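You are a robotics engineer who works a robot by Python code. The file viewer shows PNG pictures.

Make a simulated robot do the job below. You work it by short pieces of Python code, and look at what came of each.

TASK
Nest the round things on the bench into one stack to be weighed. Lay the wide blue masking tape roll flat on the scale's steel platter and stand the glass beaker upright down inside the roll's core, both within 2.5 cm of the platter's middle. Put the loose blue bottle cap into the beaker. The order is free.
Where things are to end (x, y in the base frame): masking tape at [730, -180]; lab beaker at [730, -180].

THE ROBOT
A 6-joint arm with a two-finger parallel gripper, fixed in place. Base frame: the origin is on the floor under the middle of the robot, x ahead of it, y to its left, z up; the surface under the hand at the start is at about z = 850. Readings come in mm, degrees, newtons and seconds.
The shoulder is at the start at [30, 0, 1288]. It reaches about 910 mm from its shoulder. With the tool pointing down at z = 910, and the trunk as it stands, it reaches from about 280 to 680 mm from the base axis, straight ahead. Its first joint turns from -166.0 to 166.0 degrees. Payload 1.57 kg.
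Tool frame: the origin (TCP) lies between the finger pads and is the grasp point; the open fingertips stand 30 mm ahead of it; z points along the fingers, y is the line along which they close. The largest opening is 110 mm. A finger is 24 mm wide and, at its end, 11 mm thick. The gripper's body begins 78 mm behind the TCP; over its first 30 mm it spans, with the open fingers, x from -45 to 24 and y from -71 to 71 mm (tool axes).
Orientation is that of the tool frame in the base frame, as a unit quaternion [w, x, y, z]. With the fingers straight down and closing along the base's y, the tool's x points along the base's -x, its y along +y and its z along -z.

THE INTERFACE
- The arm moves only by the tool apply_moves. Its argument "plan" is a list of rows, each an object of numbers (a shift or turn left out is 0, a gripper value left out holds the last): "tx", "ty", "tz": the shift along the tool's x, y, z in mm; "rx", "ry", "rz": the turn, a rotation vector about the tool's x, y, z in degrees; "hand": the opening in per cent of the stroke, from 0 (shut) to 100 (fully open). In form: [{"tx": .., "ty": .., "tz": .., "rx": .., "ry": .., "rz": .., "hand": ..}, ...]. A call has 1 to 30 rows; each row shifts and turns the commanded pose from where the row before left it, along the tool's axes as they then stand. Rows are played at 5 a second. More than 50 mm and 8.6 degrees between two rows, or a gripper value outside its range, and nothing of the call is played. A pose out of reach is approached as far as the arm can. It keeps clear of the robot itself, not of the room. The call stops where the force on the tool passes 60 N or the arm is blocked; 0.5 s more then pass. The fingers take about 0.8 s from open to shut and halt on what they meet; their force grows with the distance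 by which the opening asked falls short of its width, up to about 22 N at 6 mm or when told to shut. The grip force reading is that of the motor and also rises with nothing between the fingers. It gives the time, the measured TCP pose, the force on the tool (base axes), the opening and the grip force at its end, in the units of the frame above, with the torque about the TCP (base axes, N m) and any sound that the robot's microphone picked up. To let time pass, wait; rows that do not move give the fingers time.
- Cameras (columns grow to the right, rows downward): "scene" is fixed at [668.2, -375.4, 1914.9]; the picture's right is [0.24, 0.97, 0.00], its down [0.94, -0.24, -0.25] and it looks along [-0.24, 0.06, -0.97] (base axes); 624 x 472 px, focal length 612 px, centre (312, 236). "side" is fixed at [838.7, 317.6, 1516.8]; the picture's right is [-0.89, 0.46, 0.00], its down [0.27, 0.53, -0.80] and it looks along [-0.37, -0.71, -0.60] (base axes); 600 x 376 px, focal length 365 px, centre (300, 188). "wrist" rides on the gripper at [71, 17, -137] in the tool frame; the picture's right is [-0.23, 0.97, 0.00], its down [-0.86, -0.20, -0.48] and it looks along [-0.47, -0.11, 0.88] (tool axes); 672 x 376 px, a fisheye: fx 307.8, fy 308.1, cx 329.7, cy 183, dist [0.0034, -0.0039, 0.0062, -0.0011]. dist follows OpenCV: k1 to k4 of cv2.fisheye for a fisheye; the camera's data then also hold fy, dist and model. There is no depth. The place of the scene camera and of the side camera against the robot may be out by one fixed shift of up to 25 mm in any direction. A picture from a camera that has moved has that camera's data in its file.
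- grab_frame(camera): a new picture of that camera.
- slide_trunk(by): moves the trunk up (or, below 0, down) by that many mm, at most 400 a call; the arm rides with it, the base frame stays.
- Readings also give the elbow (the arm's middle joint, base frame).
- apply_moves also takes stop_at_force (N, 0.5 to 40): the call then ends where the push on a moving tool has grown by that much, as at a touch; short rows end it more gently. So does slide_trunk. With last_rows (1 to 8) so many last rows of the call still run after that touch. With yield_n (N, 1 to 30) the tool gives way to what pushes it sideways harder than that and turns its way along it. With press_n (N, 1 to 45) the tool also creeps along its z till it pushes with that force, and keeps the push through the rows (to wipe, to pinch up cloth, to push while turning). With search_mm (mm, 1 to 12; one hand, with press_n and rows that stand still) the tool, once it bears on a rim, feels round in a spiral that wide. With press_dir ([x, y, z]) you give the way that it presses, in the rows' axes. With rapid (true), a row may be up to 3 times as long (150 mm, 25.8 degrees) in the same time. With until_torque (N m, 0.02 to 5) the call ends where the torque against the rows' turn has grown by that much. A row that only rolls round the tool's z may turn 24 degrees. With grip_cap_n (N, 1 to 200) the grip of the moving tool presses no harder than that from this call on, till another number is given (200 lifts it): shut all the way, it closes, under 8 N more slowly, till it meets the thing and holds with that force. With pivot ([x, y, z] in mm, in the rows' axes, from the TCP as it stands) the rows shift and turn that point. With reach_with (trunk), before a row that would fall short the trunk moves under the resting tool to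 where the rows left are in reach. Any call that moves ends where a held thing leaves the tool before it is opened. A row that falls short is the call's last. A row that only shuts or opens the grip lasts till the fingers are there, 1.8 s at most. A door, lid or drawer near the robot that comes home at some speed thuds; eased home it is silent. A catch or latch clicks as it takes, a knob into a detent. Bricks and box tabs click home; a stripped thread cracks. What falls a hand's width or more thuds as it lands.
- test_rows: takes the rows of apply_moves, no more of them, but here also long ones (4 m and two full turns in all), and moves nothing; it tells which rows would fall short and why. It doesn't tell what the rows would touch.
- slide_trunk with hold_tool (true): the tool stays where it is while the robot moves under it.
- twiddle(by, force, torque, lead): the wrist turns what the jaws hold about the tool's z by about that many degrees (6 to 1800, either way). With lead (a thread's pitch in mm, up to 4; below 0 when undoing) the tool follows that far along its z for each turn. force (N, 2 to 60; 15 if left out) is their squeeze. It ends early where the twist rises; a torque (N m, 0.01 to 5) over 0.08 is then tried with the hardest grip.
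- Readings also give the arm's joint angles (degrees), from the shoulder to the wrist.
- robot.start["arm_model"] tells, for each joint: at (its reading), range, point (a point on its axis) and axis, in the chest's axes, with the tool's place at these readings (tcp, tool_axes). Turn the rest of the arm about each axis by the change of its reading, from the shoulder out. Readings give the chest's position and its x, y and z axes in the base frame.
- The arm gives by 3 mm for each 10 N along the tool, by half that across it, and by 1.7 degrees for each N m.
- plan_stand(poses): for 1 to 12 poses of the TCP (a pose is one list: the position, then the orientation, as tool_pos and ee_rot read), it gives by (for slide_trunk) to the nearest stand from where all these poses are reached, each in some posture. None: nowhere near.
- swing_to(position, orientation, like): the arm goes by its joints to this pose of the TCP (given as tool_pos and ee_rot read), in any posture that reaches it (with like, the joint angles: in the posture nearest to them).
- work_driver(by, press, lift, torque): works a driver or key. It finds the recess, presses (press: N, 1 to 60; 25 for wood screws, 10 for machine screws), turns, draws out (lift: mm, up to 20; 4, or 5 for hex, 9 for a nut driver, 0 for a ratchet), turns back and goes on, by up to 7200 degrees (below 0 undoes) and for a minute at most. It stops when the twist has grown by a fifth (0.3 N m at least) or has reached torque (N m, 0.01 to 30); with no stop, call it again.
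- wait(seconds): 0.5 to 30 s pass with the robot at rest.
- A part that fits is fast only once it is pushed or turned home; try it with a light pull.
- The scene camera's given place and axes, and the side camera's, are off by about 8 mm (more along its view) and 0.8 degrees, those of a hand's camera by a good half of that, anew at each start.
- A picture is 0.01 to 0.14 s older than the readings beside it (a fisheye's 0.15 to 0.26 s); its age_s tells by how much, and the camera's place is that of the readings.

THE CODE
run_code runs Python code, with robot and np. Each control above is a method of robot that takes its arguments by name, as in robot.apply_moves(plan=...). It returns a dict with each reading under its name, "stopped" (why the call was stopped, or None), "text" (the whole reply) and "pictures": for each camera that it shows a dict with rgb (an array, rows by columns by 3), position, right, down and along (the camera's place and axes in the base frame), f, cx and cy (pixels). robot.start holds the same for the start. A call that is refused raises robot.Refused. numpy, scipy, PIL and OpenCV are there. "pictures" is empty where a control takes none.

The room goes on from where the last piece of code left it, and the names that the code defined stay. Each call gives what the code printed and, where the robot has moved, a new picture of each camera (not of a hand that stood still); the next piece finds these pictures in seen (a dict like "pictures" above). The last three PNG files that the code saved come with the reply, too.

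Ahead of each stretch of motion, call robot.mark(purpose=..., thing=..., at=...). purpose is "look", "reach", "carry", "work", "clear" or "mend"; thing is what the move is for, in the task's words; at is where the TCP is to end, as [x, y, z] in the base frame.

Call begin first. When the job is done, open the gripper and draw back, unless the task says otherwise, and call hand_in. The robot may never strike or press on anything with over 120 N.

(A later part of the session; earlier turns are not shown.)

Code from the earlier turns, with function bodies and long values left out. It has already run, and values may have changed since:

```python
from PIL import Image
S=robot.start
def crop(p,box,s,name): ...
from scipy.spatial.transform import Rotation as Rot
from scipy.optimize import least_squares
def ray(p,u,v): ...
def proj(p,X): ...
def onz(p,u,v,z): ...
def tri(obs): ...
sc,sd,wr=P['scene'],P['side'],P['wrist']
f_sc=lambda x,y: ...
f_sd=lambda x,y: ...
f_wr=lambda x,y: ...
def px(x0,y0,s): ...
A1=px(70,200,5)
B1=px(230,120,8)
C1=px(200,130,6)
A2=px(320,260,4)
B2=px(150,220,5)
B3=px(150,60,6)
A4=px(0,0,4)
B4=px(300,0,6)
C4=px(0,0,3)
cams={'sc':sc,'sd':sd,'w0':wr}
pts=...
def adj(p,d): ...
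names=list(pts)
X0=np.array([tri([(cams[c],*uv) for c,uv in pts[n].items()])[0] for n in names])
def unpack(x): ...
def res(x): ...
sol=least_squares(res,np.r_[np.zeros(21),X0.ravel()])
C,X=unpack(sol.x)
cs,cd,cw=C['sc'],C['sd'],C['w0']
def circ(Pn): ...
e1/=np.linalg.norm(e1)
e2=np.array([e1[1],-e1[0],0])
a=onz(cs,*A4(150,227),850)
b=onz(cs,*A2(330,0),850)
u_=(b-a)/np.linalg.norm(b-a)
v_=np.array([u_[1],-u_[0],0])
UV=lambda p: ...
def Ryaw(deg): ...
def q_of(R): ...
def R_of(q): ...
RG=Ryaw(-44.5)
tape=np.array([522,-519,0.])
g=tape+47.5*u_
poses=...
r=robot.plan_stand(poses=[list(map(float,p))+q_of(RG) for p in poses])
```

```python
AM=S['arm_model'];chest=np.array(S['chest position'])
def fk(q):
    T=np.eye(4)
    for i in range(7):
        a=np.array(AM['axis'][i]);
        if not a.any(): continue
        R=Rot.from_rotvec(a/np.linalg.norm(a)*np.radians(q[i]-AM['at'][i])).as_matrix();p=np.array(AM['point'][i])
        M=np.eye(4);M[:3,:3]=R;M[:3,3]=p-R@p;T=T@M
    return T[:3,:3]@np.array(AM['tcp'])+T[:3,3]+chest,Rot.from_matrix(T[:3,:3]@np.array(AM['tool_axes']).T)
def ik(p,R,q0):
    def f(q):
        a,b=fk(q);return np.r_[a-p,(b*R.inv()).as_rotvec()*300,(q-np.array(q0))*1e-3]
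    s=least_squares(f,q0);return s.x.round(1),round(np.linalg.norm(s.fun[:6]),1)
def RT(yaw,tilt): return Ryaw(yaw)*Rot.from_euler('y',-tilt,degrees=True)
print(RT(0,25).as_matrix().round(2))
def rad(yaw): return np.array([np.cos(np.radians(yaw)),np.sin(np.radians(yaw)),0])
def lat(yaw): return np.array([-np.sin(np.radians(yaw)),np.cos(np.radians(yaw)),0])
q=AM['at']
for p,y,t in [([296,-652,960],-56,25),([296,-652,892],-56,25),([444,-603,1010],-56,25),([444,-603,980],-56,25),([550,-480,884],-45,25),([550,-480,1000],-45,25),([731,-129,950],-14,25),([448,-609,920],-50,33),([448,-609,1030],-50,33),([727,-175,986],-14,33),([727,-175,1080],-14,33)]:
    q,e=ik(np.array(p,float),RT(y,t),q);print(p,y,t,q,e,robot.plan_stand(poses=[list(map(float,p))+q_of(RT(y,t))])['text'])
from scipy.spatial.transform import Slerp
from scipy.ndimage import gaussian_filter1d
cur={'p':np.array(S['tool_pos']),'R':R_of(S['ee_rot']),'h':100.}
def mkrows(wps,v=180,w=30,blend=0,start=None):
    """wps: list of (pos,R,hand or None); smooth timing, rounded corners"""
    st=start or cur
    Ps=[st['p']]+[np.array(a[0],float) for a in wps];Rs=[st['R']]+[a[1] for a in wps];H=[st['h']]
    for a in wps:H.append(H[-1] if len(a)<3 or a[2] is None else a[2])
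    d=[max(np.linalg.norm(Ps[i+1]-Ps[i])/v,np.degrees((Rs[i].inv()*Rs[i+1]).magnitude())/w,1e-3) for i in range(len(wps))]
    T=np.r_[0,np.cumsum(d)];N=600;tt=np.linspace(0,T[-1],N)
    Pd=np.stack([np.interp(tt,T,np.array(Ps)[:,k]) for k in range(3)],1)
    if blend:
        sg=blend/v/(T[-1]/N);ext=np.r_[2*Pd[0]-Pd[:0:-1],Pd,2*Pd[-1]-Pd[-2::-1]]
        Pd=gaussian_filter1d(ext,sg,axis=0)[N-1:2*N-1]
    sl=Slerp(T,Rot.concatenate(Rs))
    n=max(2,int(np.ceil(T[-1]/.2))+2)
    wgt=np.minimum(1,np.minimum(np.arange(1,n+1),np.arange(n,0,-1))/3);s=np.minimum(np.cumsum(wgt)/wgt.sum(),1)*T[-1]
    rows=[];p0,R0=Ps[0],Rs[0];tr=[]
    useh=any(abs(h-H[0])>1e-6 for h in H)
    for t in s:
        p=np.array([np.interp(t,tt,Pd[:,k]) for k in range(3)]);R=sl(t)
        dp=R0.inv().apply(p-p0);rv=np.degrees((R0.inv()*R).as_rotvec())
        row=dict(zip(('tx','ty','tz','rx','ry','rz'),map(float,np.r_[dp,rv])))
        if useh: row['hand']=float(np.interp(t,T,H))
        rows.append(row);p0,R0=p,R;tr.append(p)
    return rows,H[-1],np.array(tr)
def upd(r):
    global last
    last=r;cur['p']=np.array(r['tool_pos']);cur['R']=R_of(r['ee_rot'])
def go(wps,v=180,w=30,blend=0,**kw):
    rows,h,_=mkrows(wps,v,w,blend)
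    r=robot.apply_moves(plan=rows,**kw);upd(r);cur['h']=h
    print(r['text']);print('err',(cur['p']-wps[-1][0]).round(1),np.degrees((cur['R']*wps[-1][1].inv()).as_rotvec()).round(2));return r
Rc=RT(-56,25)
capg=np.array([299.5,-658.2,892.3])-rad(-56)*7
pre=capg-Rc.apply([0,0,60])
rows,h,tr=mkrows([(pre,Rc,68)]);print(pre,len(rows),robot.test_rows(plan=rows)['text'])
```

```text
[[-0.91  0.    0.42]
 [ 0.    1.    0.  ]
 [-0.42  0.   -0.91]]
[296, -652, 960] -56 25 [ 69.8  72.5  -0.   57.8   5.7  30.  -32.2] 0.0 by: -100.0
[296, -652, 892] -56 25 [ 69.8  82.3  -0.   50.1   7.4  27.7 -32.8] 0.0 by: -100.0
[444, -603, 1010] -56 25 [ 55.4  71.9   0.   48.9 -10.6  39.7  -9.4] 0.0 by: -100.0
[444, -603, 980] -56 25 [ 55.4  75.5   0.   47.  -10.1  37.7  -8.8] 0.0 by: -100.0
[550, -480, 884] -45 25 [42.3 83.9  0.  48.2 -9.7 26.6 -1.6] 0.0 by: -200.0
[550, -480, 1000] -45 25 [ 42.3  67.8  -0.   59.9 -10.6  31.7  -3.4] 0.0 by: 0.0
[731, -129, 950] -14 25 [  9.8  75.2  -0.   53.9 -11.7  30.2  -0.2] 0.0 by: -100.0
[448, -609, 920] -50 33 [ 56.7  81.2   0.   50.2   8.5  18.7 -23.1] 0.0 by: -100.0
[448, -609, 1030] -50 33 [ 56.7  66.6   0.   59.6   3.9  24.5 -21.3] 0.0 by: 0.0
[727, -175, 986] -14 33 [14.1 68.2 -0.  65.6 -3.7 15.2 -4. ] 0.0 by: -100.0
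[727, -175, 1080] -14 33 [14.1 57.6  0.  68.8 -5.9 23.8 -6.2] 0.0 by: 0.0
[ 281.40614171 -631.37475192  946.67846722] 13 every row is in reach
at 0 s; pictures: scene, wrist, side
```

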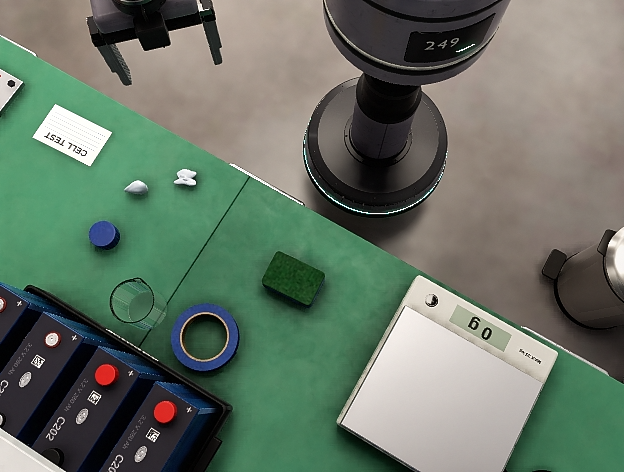

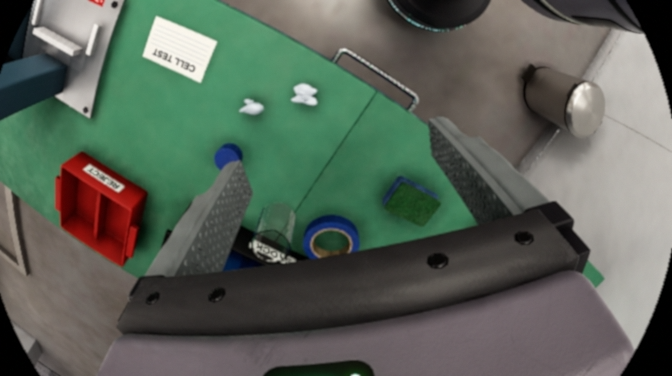

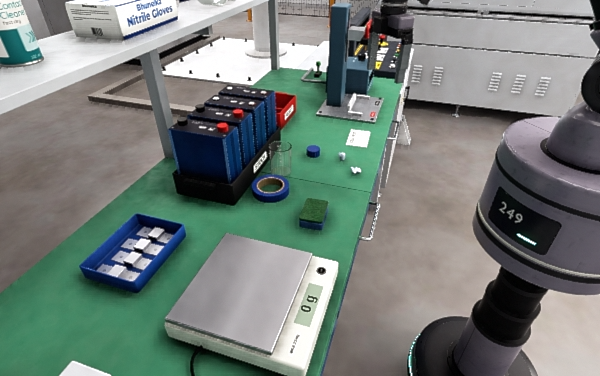

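```python
robot.mark(purpose='reach',thing='blue bottle cap',at=[float(a) for a in capg.round()])
r=robot.slide_trunk(by=-160);upd(r);print(r['text'])
r=go([(pre,Rc,68)],w=35)
```

```text
time: 2.5
tool_pos: [210.9, -445.4, 1053.2]
ee_rot: [0.0, 0.0, 1.0, 0.0]
force: [0.3, -0.4, -0.2]
ft_torque: [-0.01, 0.04, 0.0]
grip_width: 109.9
gripper_force: 0.0
joint angles: [67.9, 26.6, 0.0, 92.6, -19.8, 71.5, -87.8]
elbow: [98.7, -172.8, 1419.7]
trunk travel left (down, up): [-121.0, 469.0]
chest position: [-0.1, 0.5, 1128.0]
chest axes: [[1.0, 0.0, 0.0], [0.0, 1.0, 0.0001], [0.0, -0.0001, 1.0]]
time: 5.3
tool_pos: [282.4, -631.7, 946.4]
ee_rot: [0.191, 0.459, 0.862, -0.101]
force: [0.7, -0.6, -0.2]
ft_torque: [-0.03, 0.04, 0.04]
grip_width: 76.0
gripper_force: 0.1
joint angles: [70.4, 52.5, 0.0, 70.4, 1.1, 38.7, -32.3]
elbow: [129.3, -280.0, 1306.1]
joints allow a turn about the tool's z of: [200.0, -140.0]
trunk travel left (down, up): [-121.0, 469.0]
chest position: [-0.1, 0.6, 1127.9]
chest axes: [[1.0, 0.0, 0.0], [0.0, 1.0, 0.0], [0.0, 0.0, 1.0]]
err [ 1.  -0.3 -0.3] [ 0.08 -0.03 -0.05]
at 5 s; pictures: scene, wrist, side
```

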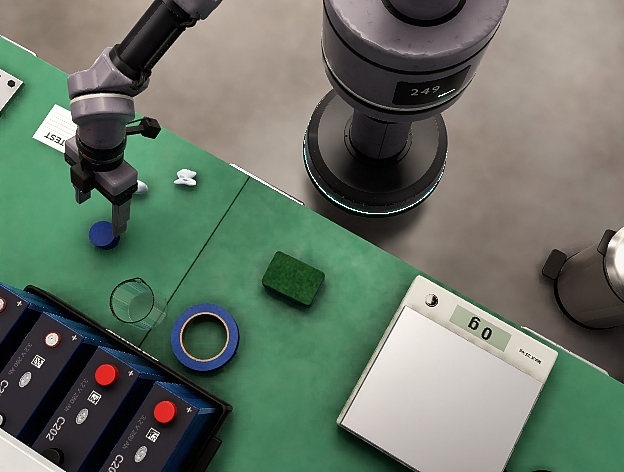

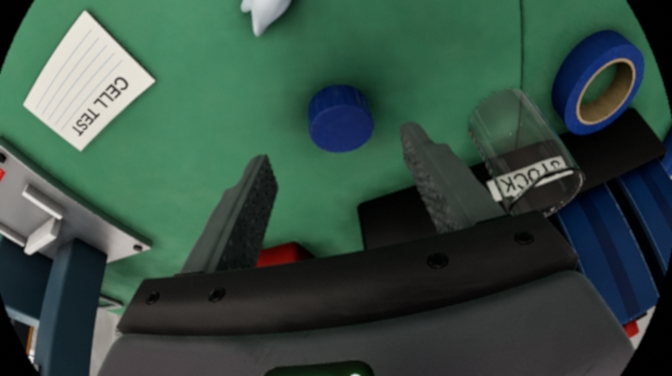

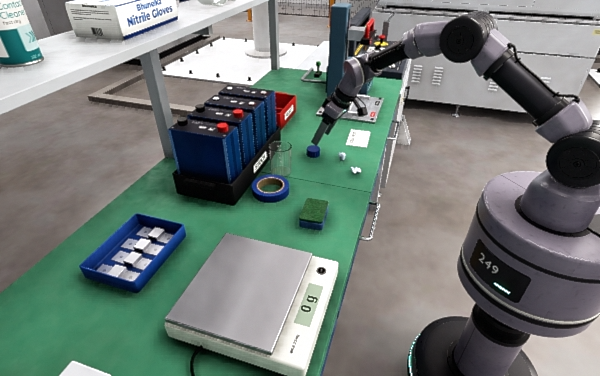

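```python
from PIL import ImageDraw
def snap():
    out={}
    for c in('wrist','scene','side'):
        r=robot.grab_frame(camera=c);out[c]=r['pictures'][c]
    out['p']=cur['p'].copy();out['R']=cur['R'];out['text']=r['text'];return out
V1=snap();print(V1['text'])
V0={'wrist':wr,'scene':sc,'side':sd,'p':np.array(S['tool_pos']),'R':R_of(S['ee_rot'])}
def wadj(V,d): return adj(V['wrist'],np.r_[V['R'].apply(d[:3]),V['R'].apply(d[3:])])
dw=np.r_[V0['R'].inv().apply(sol.x[15:18]),V0['R'].inv().apply(sol.x[18:21])]
def ring(c,d,z,n=90):
    a=np.linspace(0,2*np.pi,n,endpoint=False);return np.c_[c[0]+d/2*np.cos(a),c[1]+d/2*np.sin(a),np.full(n,z)]
def over(p,box,s,name,sets=(),gain=1):
    im=Image.fromarray((255*(p['rgb']/255.)**(1/gain)).astype(np.uint8)).crop(box);im=im.resize((im.width*s,im.height*s),Image.BICUBIC);D=ImageDraw.Draw(im)
    for i,Pn in enumerate(sets):
        for u,v in proj(p,Pn):
            x=(u+.5-box[0])*s;y=(v+.5-box[1])*s;D.ellipse([x-1,y-1,x+1,y+1],fill=['red','yellow','magenta','cyan'][i%4])
    im.save(name)
def fing(V,w):
    L=[[x,sy*(w/2+t),30] for sy in(-1,1) for x in np.linspace(-12,12,7) for t in(0,11)]+[[x,sy*w/2,z] for sy in(-1,1) for x in(-12,12) for z in range(-30,30,5)]
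    return V['p']+V['R'].apply(L)
w1=wadj(V1,dw)
sets=[ring([299.5,-658.2],47,871),ring([299.5,-658.2],47,850),fing(V1,75),ring([448,-609.4],71,944),ring([448,-609.4],68,850),ring([522,-519],114,875),ring([522,-519],76,875)]
over(w1,(220,60,460,220),5,'a.png',sets,1.4)
over(w1,(450,10,672,230),5,'b.png',sets,1.4)
over(w1,(0,0,200,270),4,'c.png',[np.array([X[n] for n in('c1','c2','c3','c4','screw')])])
```

```text
taken
at 5 s; pictures: a.png, b.png, c.png
```

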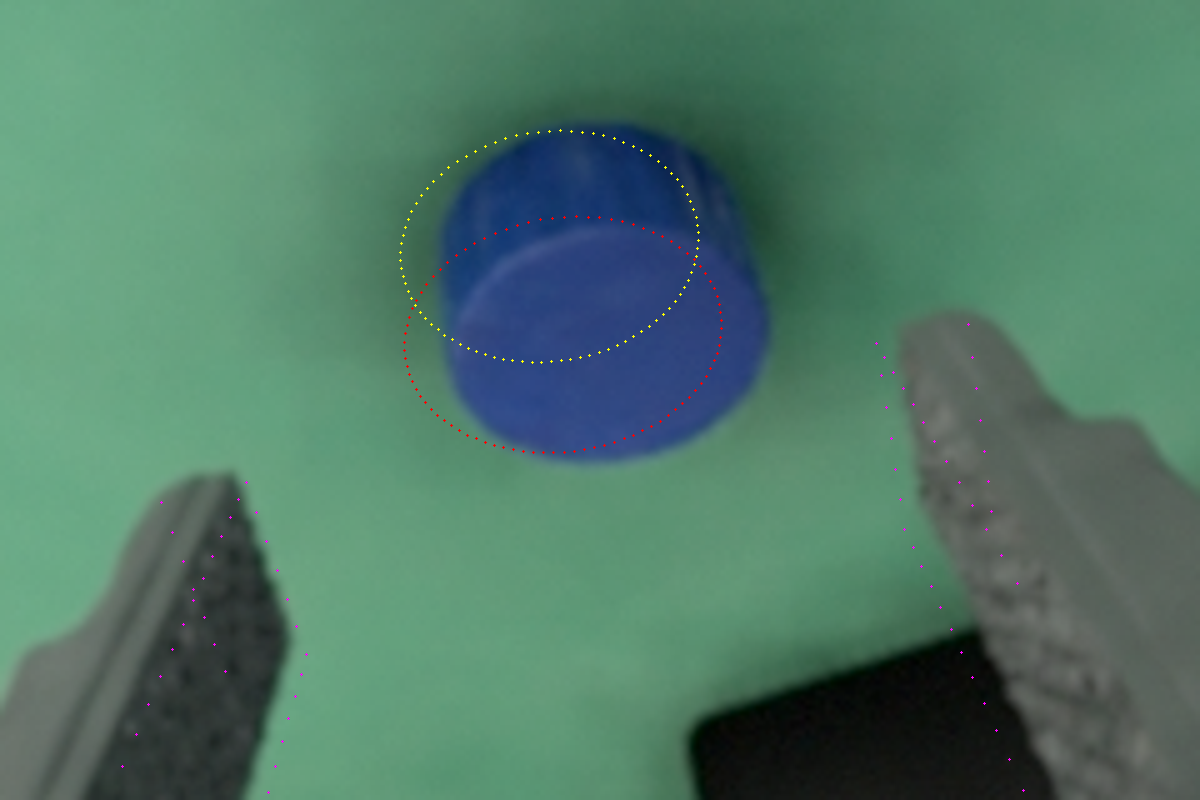

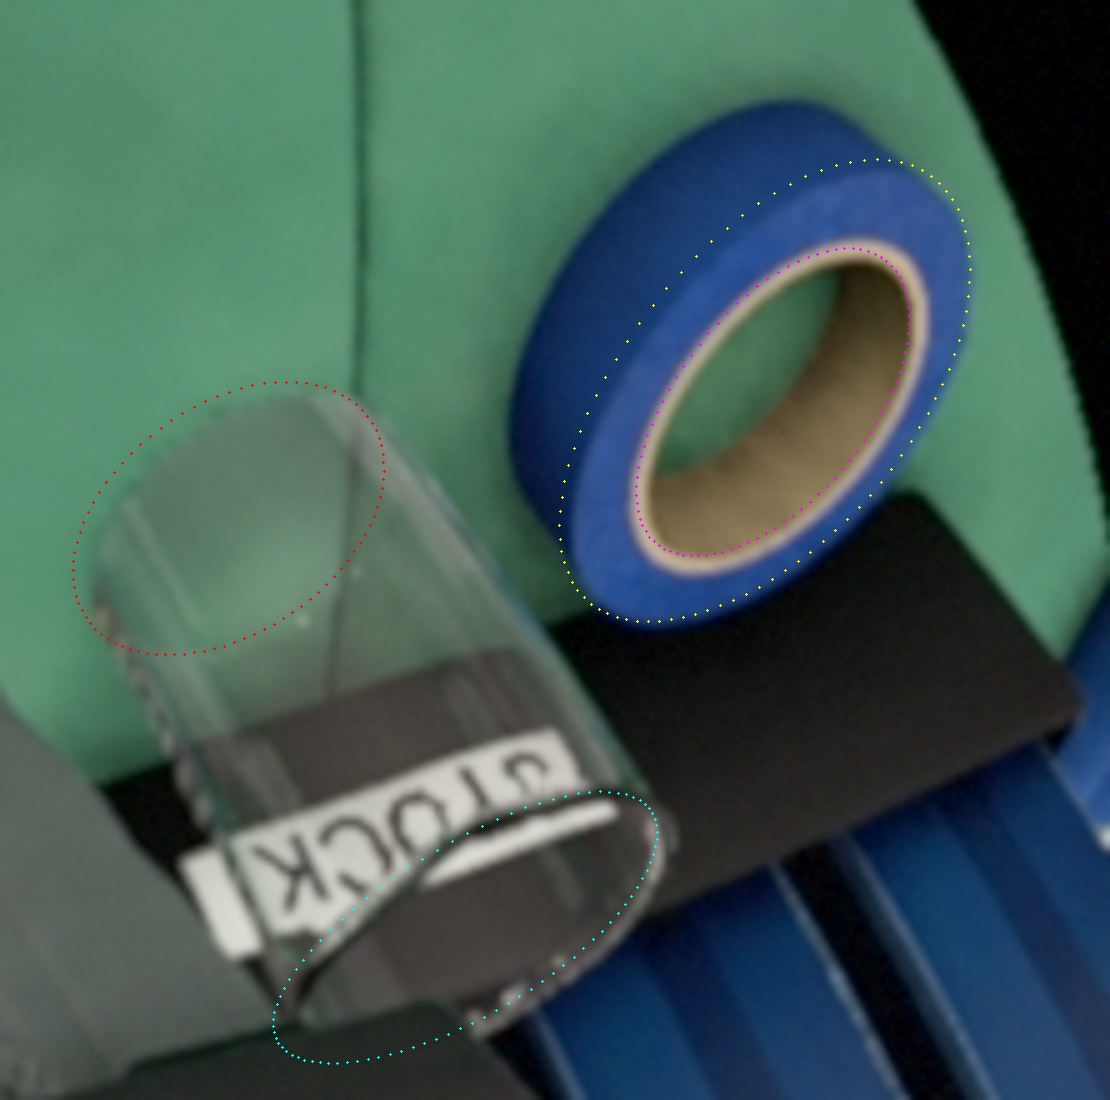

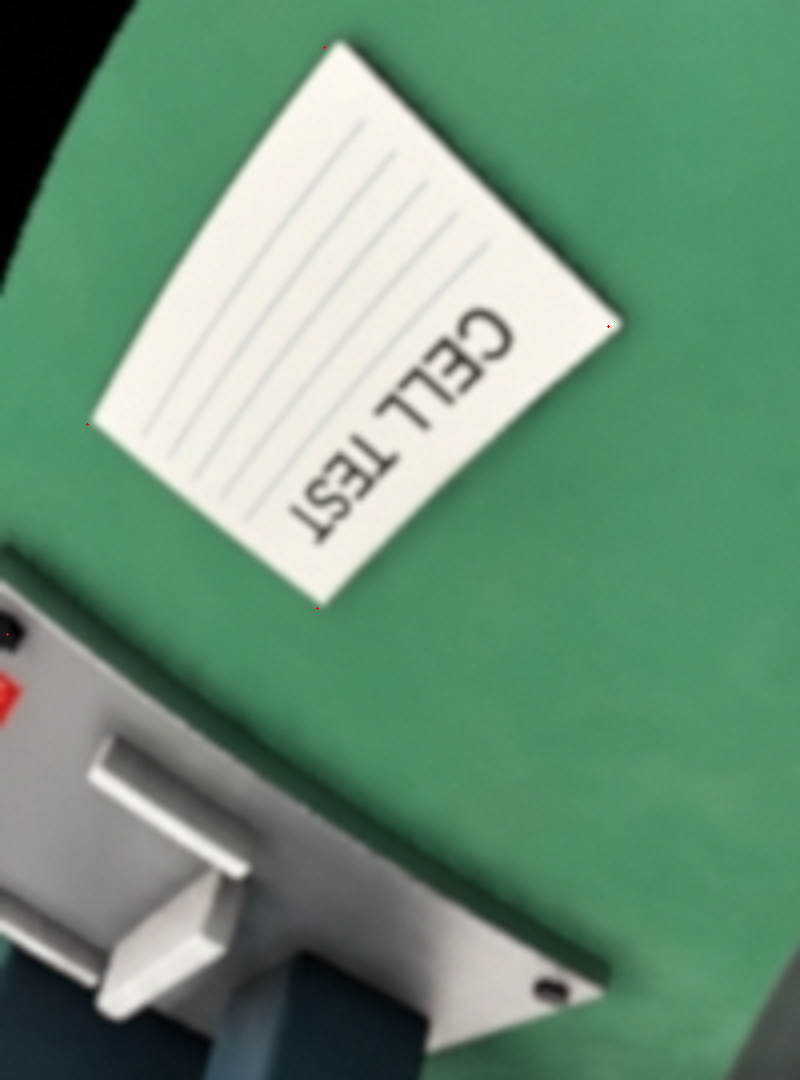

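```python
Wa=px(220,60,5);Wb=px(450,10,5);Wc=px(0,0,4)
views={'w0':V0,'w1':V1}
PT={n:dict(o) for n,o in pts.items() if n not in('cap','brim','bbase','tape')}
for n,u in {'c1':(90,418),'c2':(339,37),'c3':(626,323),'c4':(323,607),'screw':(6,632)}.items():
    if n!='screw':PT[n]['w1']=Wc(*u)
PT['screw2']={'w0':C4(257,329),'w1':Wc(551,992),'sd':B4(122,670)}
# circle name -> (cx,cy,z,d) parameter names
CI={'capT':('capx','capy','capz','capd'),'capB':('capx','capy','tz','capd'),
 'tO':('tx','ty','ttop','tod'),'tI':('tx','ty','ttop','tid'),'tOB':('tx','ty','tz','tod'),'tIB':('tx','ty','tz','tid'),
 'bR':('bx','by','bz','brd'),'bB':('bx','by','tz','bd')}
PAR=dict(capx=299.5,capy=-658,capz=871,capd=47,tz=850,tx=522,ty=-519,ttop=875,tod=114,tid=76,bx=448,by=-609,bz=944,brd=70,bd=68)
E=[]
def ad(c,cam,f,L,s=.5):E.append((c,cam,np.array([f(*u) for u in L]),s))
ad('capT','sc',A1,[(95,172),(226,165),(163,103),(158,234)])
ad('capT','sd',B1,[(614,229),(720,229),(667,201),(667,257)])
ad('capB','sd',B1,[(667,301)])
ad('capT','w0',C1,[(87,170),(158,104),(125,238)]);ad('capB','w0',C1,[(185,80),(256,150)])
ad('capT','w1',Wa,[(448,360),(770,325),(610,225),(590,463),(500,438),(720,415),(500,265),(720,255)])
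ad('capB','w1',Wa,[(600,123),(500,152),(690,145)])
ad('tO','sc',A1,[(505,690),(842,680),(678,516),(668,856)]);ad('tI','sc',A1,[(561,688),(785,682),(675,572),(671,797)])
ad('tO','sd',B1,[(175,525),(473,520),(324,436),(324,614)]);ad('tI','sd',B1,[(224,522),(424,518),(324,464),(324,577)]);ad('tOB','sd',B1,[(324,658)])
ad('tO','w0',C1,[(620,690),(957,690)]);ad('tOB','w0',C1,[(795,509)]);ad('tI','w0',C1,[(676,690),(902,688),(792,604)])
ad('tO','w1',Wb,[(972,270),(660,630),(572,520),(800,582),(900,470),(870,169)])
ad('tI','w1',Wb,[(912,325),(852,263),(651,495),(705,558),(745,320),(830,490)])
ad('tOB','w1',Wb,[(790,100),(510,430),(620,203)]);ad('tIB','w1',Wb,[(790,392),(700,470)],.8)
ad('bR','sc',A1,[(202,510),(419,500),(300,612),(280,405)]);ad('bB','sc',A1,[(487,545),(385,650)],.8)
ad('bR','sd',B1,[(314,212),(492,210),(403,251),(403,172)]);ad('bR','w0',C1,[(430,601),(540,700),(320,660)],.7)
ad('bR','w1',Wb,[(590,795),(662,860),(515,997),(620,930),(500,815),(310,985)],.8)
ad('bB','w1',Wb,[(92,575),(180,440),(310,393)],1)
# points fixed in the tool frame: (view, cam, tool xyz, uv, sigma)
FT=[('w1','w1',[12,-37.5,30],Wa(234,466),2),('w1','w1',[-12,-37.5,30],Wa(292,630),2),('w1','w1',[12,37.5,30],Wa(896,320),2),('w1','w1',[-12,37.5,30],Wa(918,497),2),
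('w0','w0',[12,-55,30],C1(242,176),2),('w0','w0',[-12,-55,30],C1(319,370),2),('w0','w0',[12,55,30],C4(1284,357),2),('w0','w0',[-12,55,30],C4(1294,462),2)]
def cdist(cam,c,uv):
    Q=proj(cam,ring(c[:2],c[3],c[2],240));T=np.roll(Q,-1,0)-Q;M=Q+T/2
    i=((uv[:,None]-M[None])**2).sum(2).argmin(1);t=T[i]/np.linalg.norm(T[i],axis=1)[:,None];d=uv-Q[i]
    return t[:,0]*d[:,1]-t[:,1]*d[:,0]
extra=[]
def BA(show=True):
    global C,X,G,dw,xs
    pn=list(PT);gn=list(PAR);vn=list(views)
    def un(x):
        d1=x[3:9].copy();d2=x[9:15].copy();d1[:3]+=x[:3];d2[:3]+=x[:3]
        Cc={'sc':adj(sc,d1),'sd':adj(sd,d2)};k=23
        for n in vn:Cc[n]=adj(wadj(views[n],x[15:21]),x[k:k+6]);k+=6
        return Cc,dict(zip(gn,x[k:k+len(gn)])),dict(zip(pn,x[k+len(gn):].reshape(-1,3)))
    c0={'sc':sc,'sd':sd,**{n:views[n]['wrist'] for n in vn}}
    x0=np.r_[np.zeros(23+6*len(vn)),[PAR[n] for n in gn],np.ravel([tri([(c0[c],*uv) for c,uv in PT[n].items()])[0] for n in pn])]
    def rs(x,lab=False):
        Cc,g,Xp=un(x);r={'prior':np.r_[x[:3]/12,x[3:6]/8,x[6:9]/.6,x[9:12]/8,x[12:15]/.6,x[15:18]/3.5,x[18:21]/.35,x[21:23]/1.],
          'pose':(x[23:23+6*len(vn)].reshape(-1,6)/[.6,.6,.6,.1,.1,.1]).ravel()}
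        for n in pn:
            for c,uv in PT[n].items():r[n+c]=(proj(Cc[c],Xp[n])[0]-uv)/(1.2 if n[0]=='f' else .5)
        r['z']=np.r_[(g['tz']-850)/5,[(Xp[n][2]-g['tz'])/.7 for n in('c1','c2','c3','c4','seam')],[(Xp[n][2]-Xp['p1'][2])/.5 for n in('p2','p3','p4') if n in Xp]]
        r['f']=np.r_[(Xp['fL']-[209.8,-506,1182.4])/3,(Xp['fR']-[209.8,-385,1182.4])/3]
        for i,(c,cam,uv,s) in enumerate(E):r[f'{c}{cam}_{i}']=cdist(Cc[cam],[g[k] for k in CI[c]],uv)/s
        for i,(v,cam,t,uv,s) in enumerate(FT):r[f'ft{i}']=(proj(wadj(views[v],x[15:21]) if cam==v else Cc[cam],views[v]['p']+views[v]['R'].apply(np.array(t)+[0,np.sign(t[1])*x[21],x[22]]))[0]-uv)/s
        for i,f in enumerate(extra):r[f'x{i}']=np.atleast_1d(f(Cc,g,Xp))
        return r if lab else np.concatenate(list(r.values()))
    s=least_squares(rs,x0,loss='soft_l1',f_scale=2,max_nfev=25);xs=s.x;C,G,X=un(s.x);dw=s.x[15:21]
    print('cost',round(s.cost,1),s.x[:23].round(2));print({k:round(float(v),1) for k,v in G.items()})
    print({k:v.round(1).tolist() for k,v in rs(s.x,True).items() if np.abs(v).max()>2})
    print('platter',((X['p2']+X['p4'])/2).round(1));PAR.update(G)
BA()
def rg(c,n=90):
    a=[G[k] for k in CI[c]];return ring(a[:2],a[3],a[2],n)
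sets=[rg(c) for c in CI]+[fing(V1,75)]
over(C['w1'],(220,60,460,220),5,'a.png',sets,1.4)
over(C['w1'],(450,10,672,230),5,'b.png',sets,1.4)
over(dict(C['sc'],rgb=V1['scene']['rgb']),(50,160,260,390),5,'c.png',sets,1.4)
```

```text
cost 51.2 [-0.33  3.98 -0.03 -3.66  1.62  0.25  0.24  0.33 -0.1   3.51  0.13 -0.26
 -0.38  0.38  0.69 -1.48 -4.2   0.73 -0.04  0.3  -0.19  1.47 -0.12]
{'capx': 303.3, 'capy': -654.8, 'capz': 877.8, 'capd': 46.5, 'tz': 853.9, 'tx': 523.5, 'ty': -518.5, 'ttop': 877.0, 'tod': 113.2, 'tid': 73.9, 'bx': 449.2, 'by': -608.2, 'bz': 945.5, 'brd': 68.8, 'bd': 68.1}
{'seamsc': [0.5, -2.4], 'tOw1_15': [-1.4, 1.6, 0.2, 3.8, -0.4, 1.0], 'bRw1_23': [0.1, 0.6, -1.2, 1.8, 2.4, -0.7]}
platter [ 723.  -169.6  915.6]
at 5 s; pictures: a.png, b.png, c.png
```

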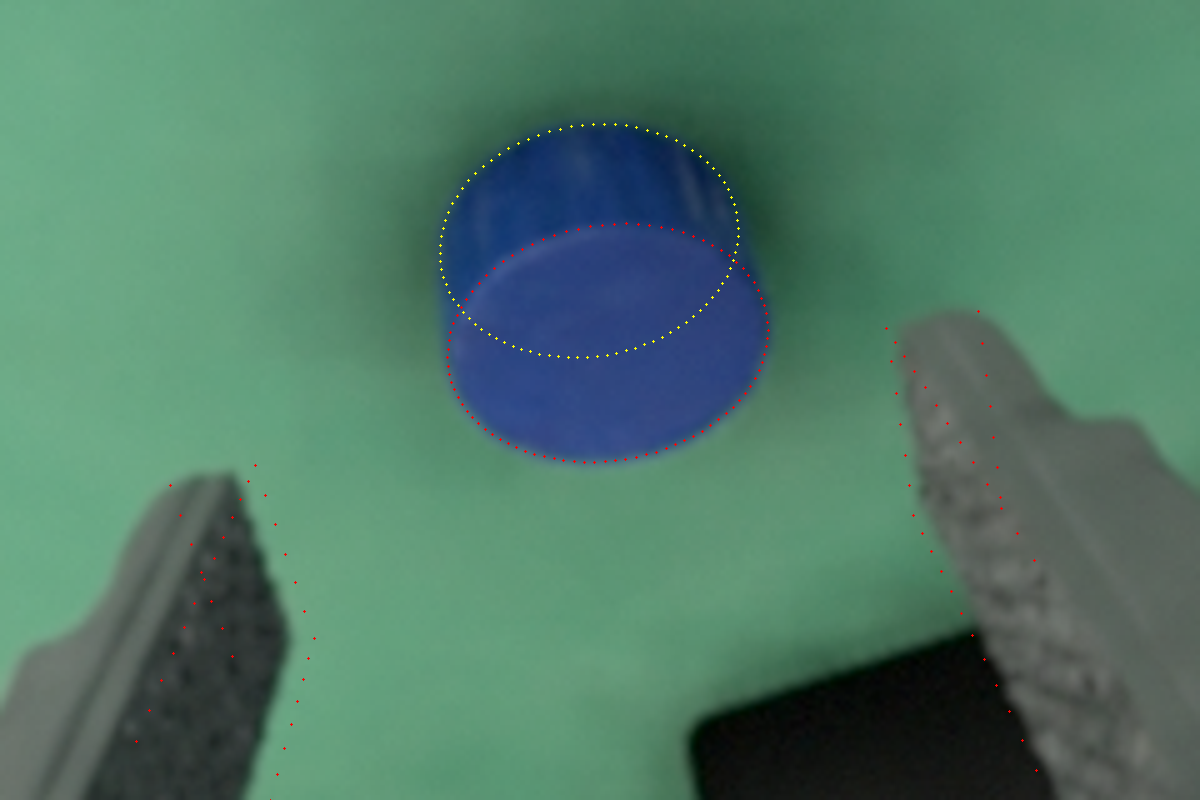

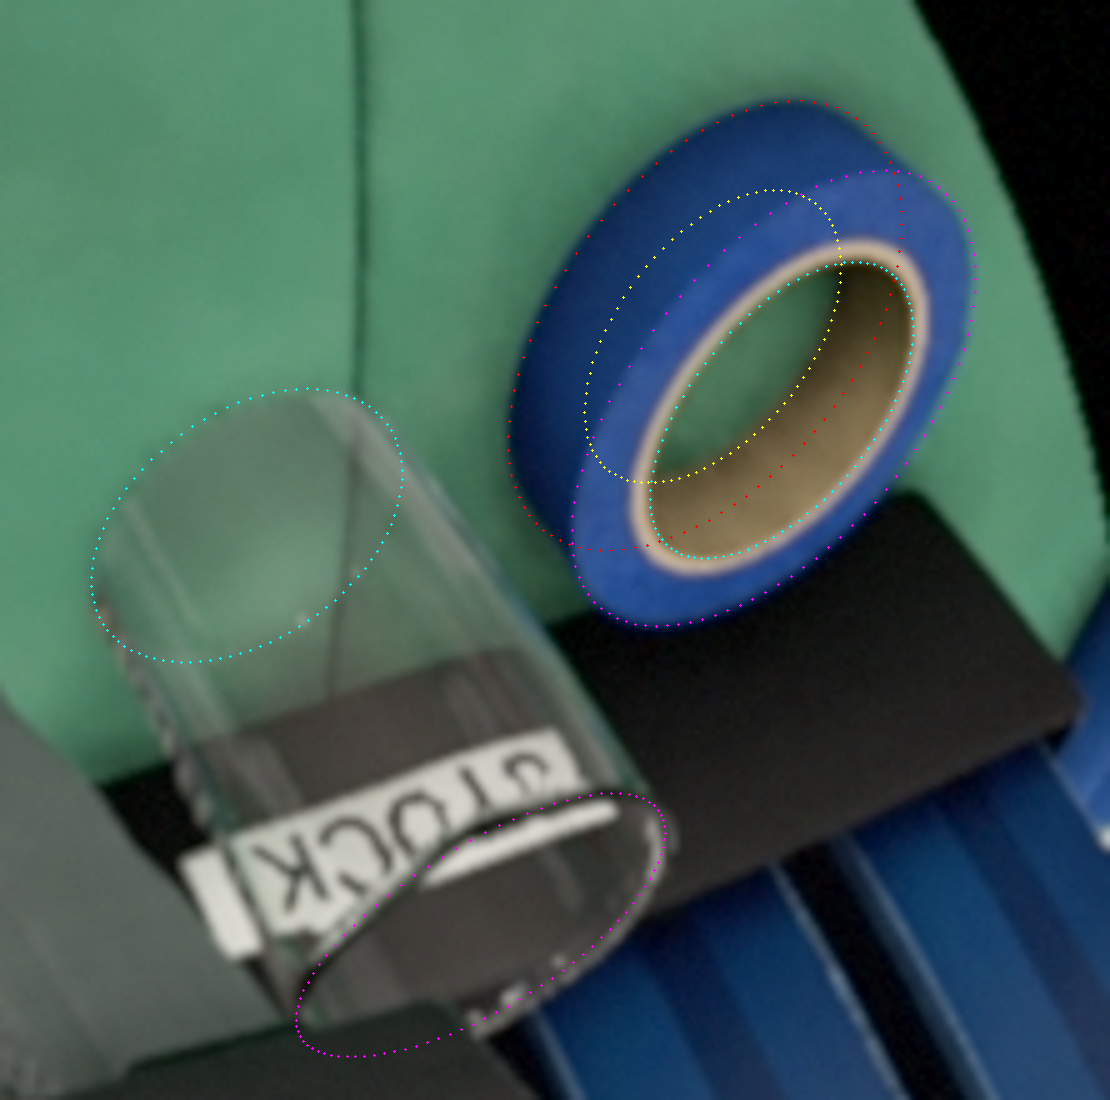

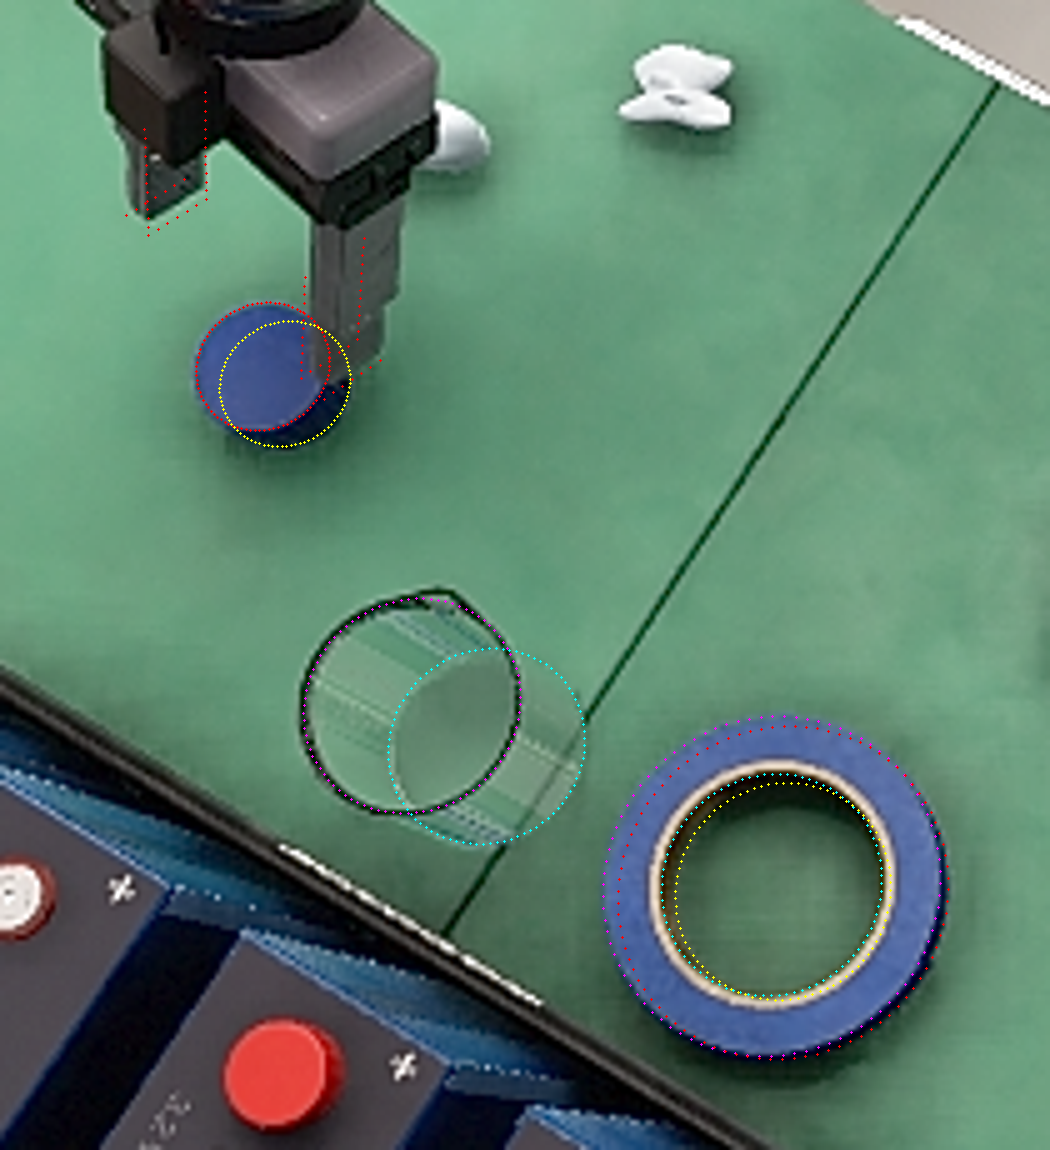

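```python
Sa=px(50,160,5)
FT+=[('w1','sc',[-12,-37.5,30],Sa(148,222),.7),('w1','sc',[12,-37.5,30],Sa(206,188),.7),('w1','sc',[-12,47.5,30],Sa(328,386),1),('w1','sc',[12,47.5,30],Sa(384,352),1)]
BA()
sets=[rg(c,40) for c in CI]+[fing(V1,77)]
over(dict(C['sd'],rgb=V1['side']['rgb']),(245,95,365,210),9,'a.png',sets,1.4)
over(dict(C['sc'],rgb=V1['scene']['rgb']),(50,160,160,270),9,'c.png',sets,1.4)
```

```text
cost 54.2 [ 2.69  3.84  0.71 -3.54  0.42  0.85  0.25  0.32 -0.15  4.86  1.27 -0.53
 -0.37  0.37  0.63 -2.15 -3.87  2.34  0.05  0.22 -0.13  1.08 -0.72]
{'capx': 304.9, 'capy': -656.4, 'capz': 875.9, 'capd': 46.7, 'tz': 852.0, 'tx': 526.1, 'ty': -520.0, 'ttop': 875.2, 'tod': 113.6, 'tid': 74.2, 'bx': 451.5, 'by': -609.8, 'bz': 943.9, 'brd': 69.0, 'bd': 68.4}
{'seamsc': [0.3, -2.6], 'tOw1_15': [-1.5, 1.7, 0.2, 3.9, -0.3, 1.1], 'bRw1_23': [0.1, 0.6, -1.1, 1.9, 2.4, -0.8]}
platter [ 726.6 -170.2  913.8]
at 5 s; pictures: a.png, c.png
```

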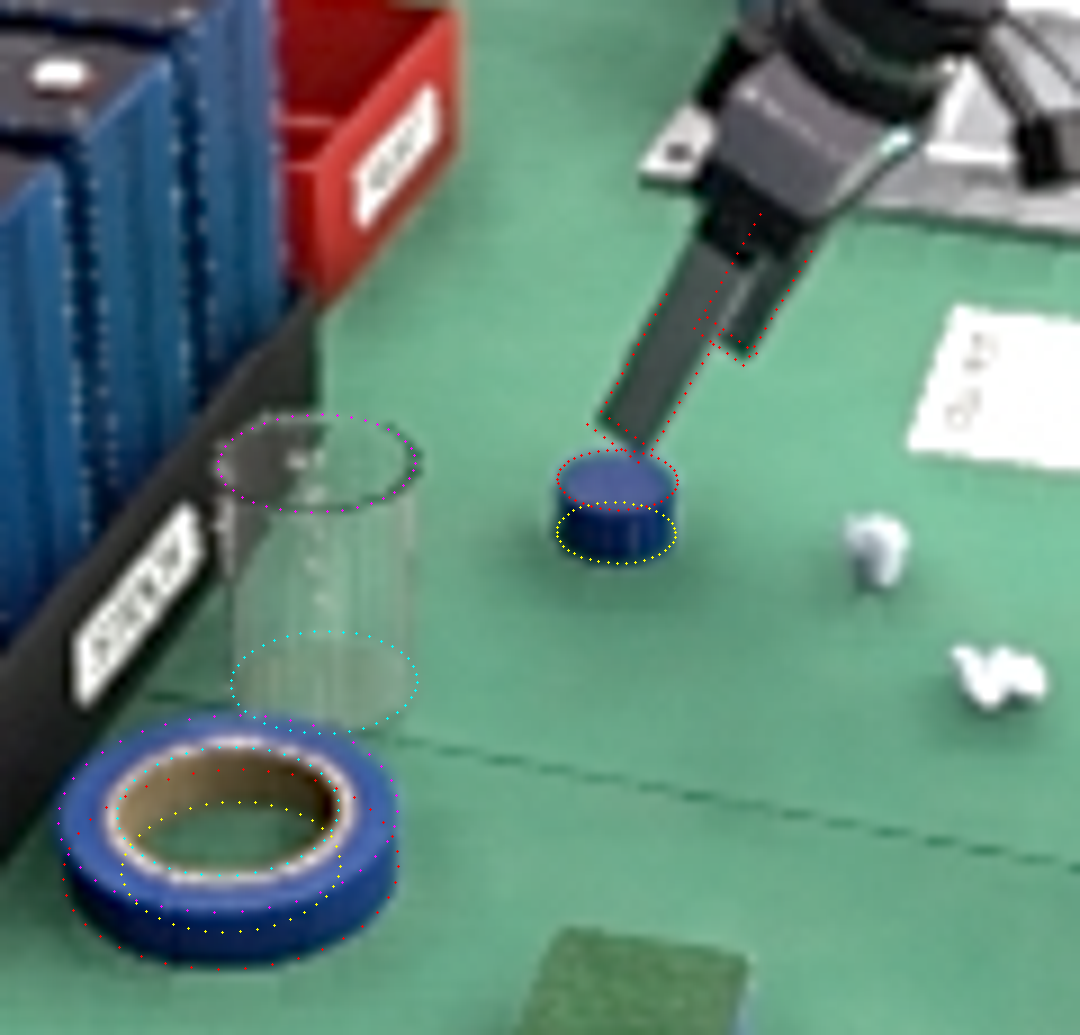

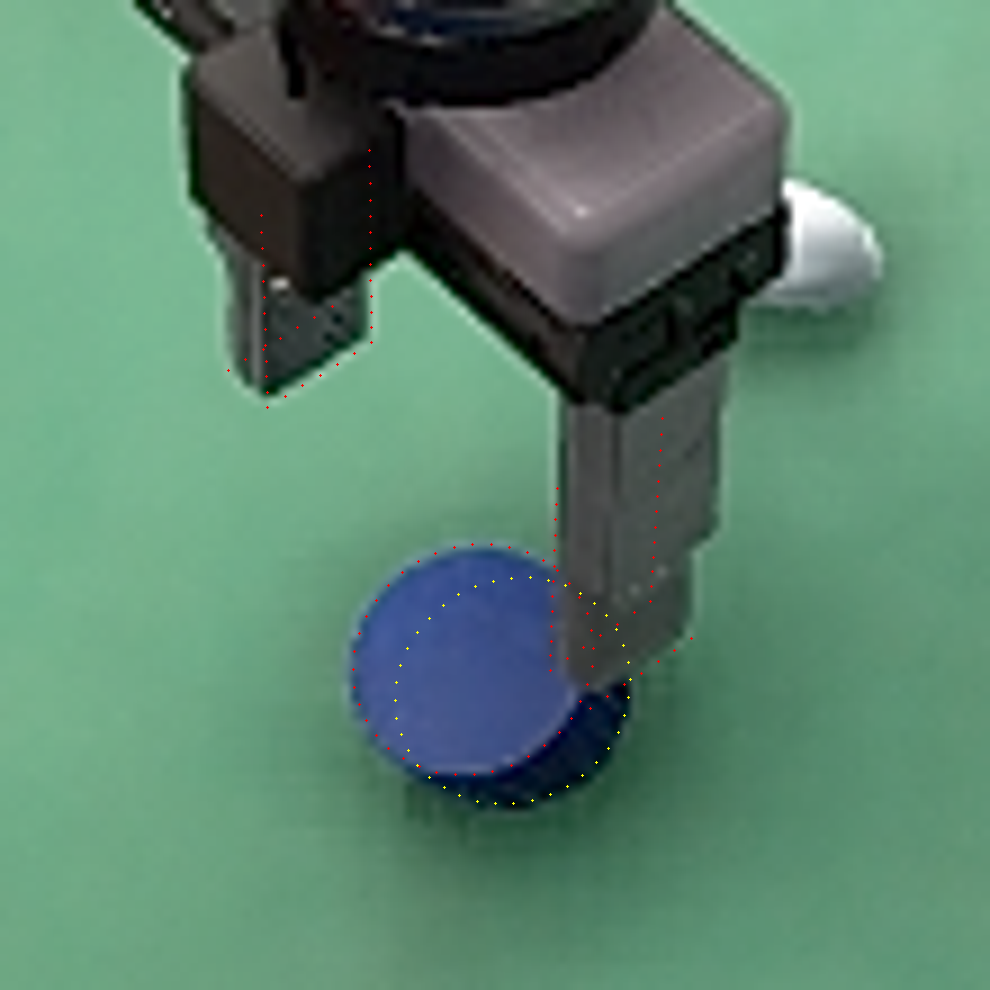

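```python
capg=np.array([G['capx'],G['capy'],895.5])-rad(-56)*8
robot.mark(purpose='reach',thing='blue bottle cap',at=[float(a) for a in capg.round()])
r=go([(capg,Rc,58)],v=100)
r=robot.apply_moves(plan=[{'hand':0}],grip_cap_n=14);upd(r);cur['h']=0;print(r['text'])
V2=snap()
over(wadj(V2,dw),(220,90,460,270),5,'a.png',[rg('capT'),rg('capB'),fing(V2,47)],1.4)
```

```text
time: 6.5
tool_pos: [300.4, -649.4, 893.6]
ee_rot: [0.189, 0.458, 0.862, -0.104]
force: [0.3, -0.6, 0.0]
ft_torque: [0.03, 0.01, -0.03]
grip_width: 64.9
gripper_force: 0.0
joint angles: [69.2, 61.4, 0.0, 62.2, 0.2, 37.5, -30.1]
elbow: [143.8, -298.8, 1260.6]
joints allow a turn about the tool's z of: [200.0, -140.0]
trunk travel left (down, up): [-121.0, 469.0]
chest position: [-0.0, 0.5, 1127.9]
chest axes: [[1.0, 0.0, -0.0001], [0.0, 1.0, 0.0001], [0.0001, -0.0001, 1.0]]
err [-0.1  0.4 -1.9] [-0.13  0.34 -0.04]
time: 7.9
tool_pos: [300.2, -650.5, 895.9]
ee_rot: [0.189, 0.458, 0.862, -0.104]
force: [0.3, -0.7, 0.6]
mean force: [-0.21, 0.13, 0.0]
ft_torque: [0.0, 0.0, 0.0]
grip_width: 45.7
gripper_force: 13.2
joint angles: [69.3, 61.5, 0.0, 62.0, 0.1, 37.6, -30.1]
elbow: [143.8, -298.8, 1260.6]
joints allow a turn about the tool's z of: [200.0, -140.0]
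trunk travel left (down, up): [-121.0, 469.0]
chest position: [-0.1, 0.6, 1127.9]
chest axes: [[1.0, 0.0, 0.0], [0.0, 1.0, 0.0], [0.0, 0.0, 1.0]]
at 8 s; pictures: scene, wrist, side, a.png
```

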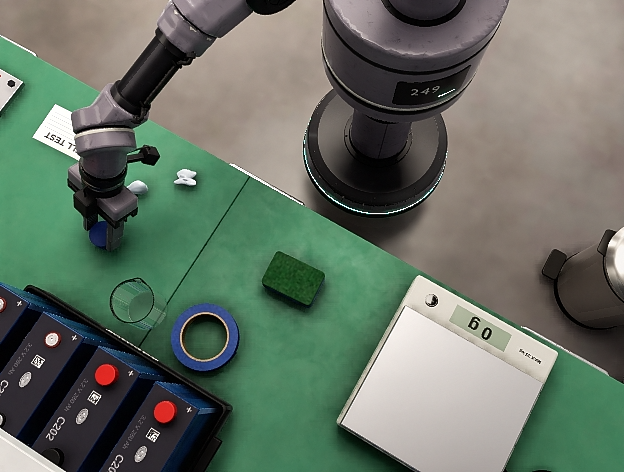

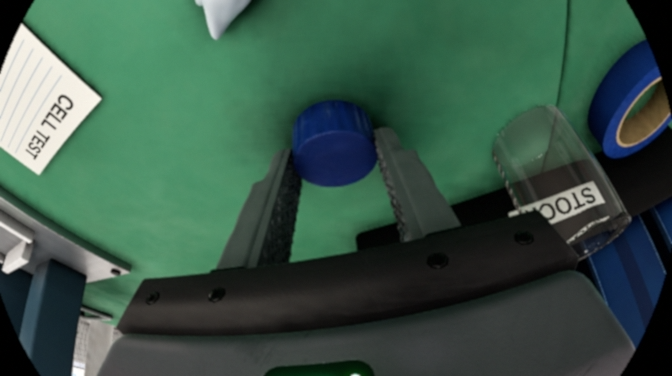

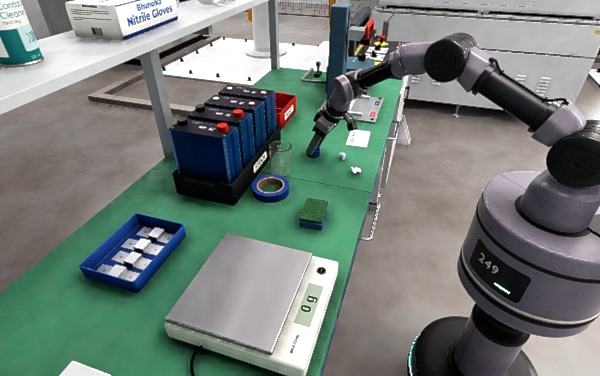

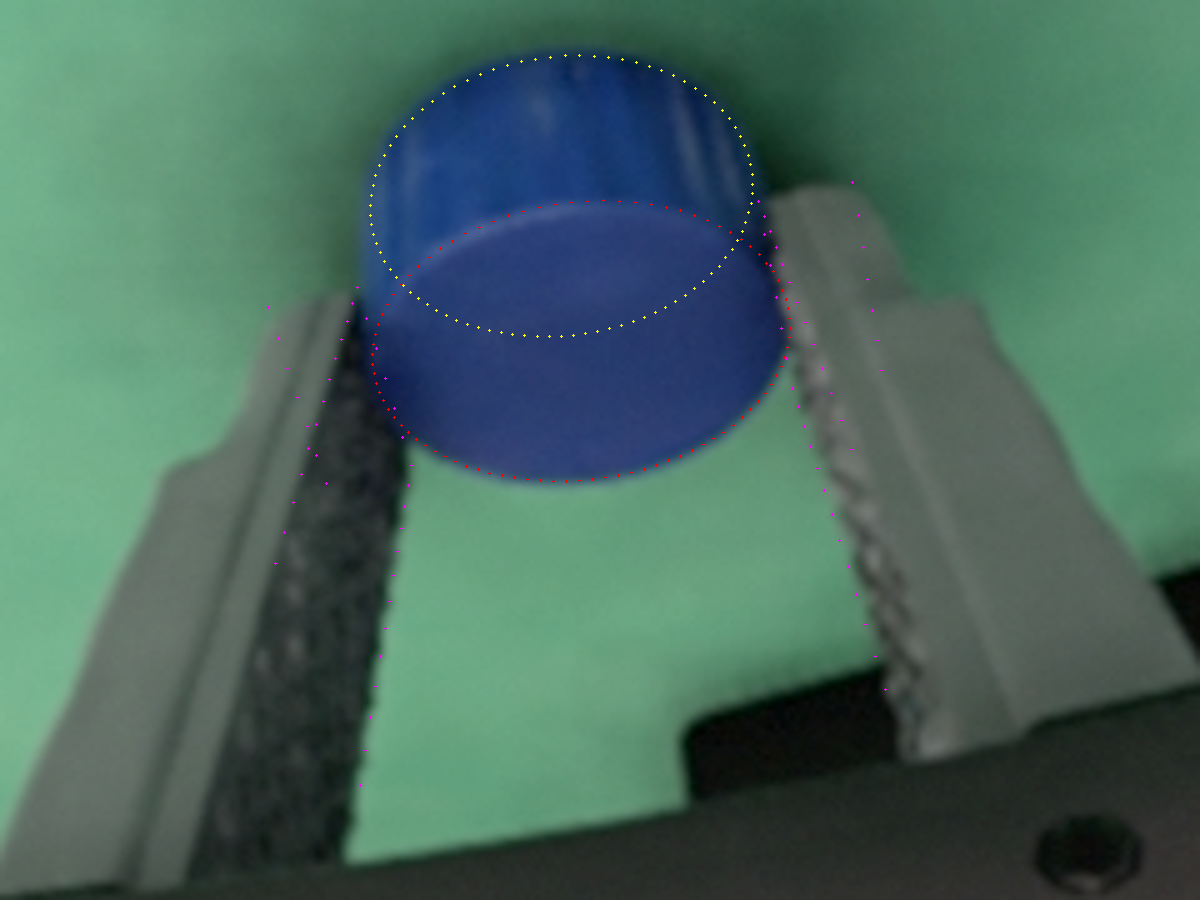

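```python
def go(wps,v=180,w=30,blend=0,**kw):
    rows,h,_=mkrows(wps,v,w,blend)
    t=robot.test_rows(plan=rows)['text']
    if 'every row is in reach' not in t: raise Exception(t)
    r=robot.apply_moves(plan=rows,**kw);upd(r);cur['h']=h
    print({k:r.get(k) for k in('stopped','time','tool_pos','force','ft_torque','grip_width','gripper_force','joint angles')},[l for l in r['text'].split('\n') if l.split(':')[0] not in S and not l.startswith('joints allow')])
    print('err',(cur['p']-wps[-1][0]).round(1),np.degrees((cur['R']*wps[-1][1].inv()).as_rotvec()).round(2))
    if not r['stopped']: cur['p']=np.array(wps[-1][0],float);cur['R']=wps[-1][1]
    return r
def snap():
    out={}
    for c in('wrist','scene','side'):out[c]=robot.grab_frame(camera=c)['pictures'][c]
    out['p']=np.array(last['tool_pos']);out['R']=R_of(last['ee_rot']);out['pc']=cur['p'].copy();out['Rc']=cur['R'];return out
for V in(V0,V1,V2):print(V['R'].inv().apply(V['wrist']['position']-V['p']).round(2),V['R'].inv().apply(V['wrist']['along']).round(4))
cur['p']=capg.copy();cur['R']=Rc
ob=np.array([G['bx'],G['by'],1003])-rad(-56)*8
robot.mark(purpose='carry',thing='blue bottle cap',at=[float(round(ob[0])),float(round(ob[1])),979.])
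r=go([(np.r_[capg[:2]+.08*(ob-capg)[:2],985],Rc),(np.r_[capg[:2]+.5*(ob-capg)[:2],1022],Rc),(ob,Rc)],v=150,blend=20)
V3=snap()
sets=[rg(c,60) for c in CI if c[:3]!='cap']
over(wadj(V3,dw),(220,20,560,260),4,'a.png',sets,1.4)
over(dict(C['sc'],rgb=V3['scene']['rgb']),(80,230,190,350),9,'b.png',sets+[fing(V3,47)],1.4)
over(dict(C['sd'],rgb=V3['side']['rgb']),(240,100,330,200),10,'c.png',sets+[fing(V3,47)],1.4)
```

```text
[  70.5   16.7 -136.9] [-0.4654 -0.1086  0.8784]
[  72.23   16.47 -136.71] [-0.4656 -0.1088  0.8783]
[  73.18   16.84 -137.11] [-0.4677 -0.1068  0.8775]
{'stopped': None, 'time': 10.6, 'tool_pos': [445.8, -602.4, 1002.1], 'force': [0.3, 0.3, -0.2], 'ft_torque': [0.0, 0.02, 0.02], 'grip_width': 45.5, 'gripper_force': 12.8, 'joint angles': [55.1, 59.4, 0.0, 46.0, -16.4, 58.0, -14.2]} []
err [-1.2  0.8 -0.9] [-0.13  0.34 -0.04]
at 11 s; pictures: scene, wrist, side, a.png, b.png, c.png
```

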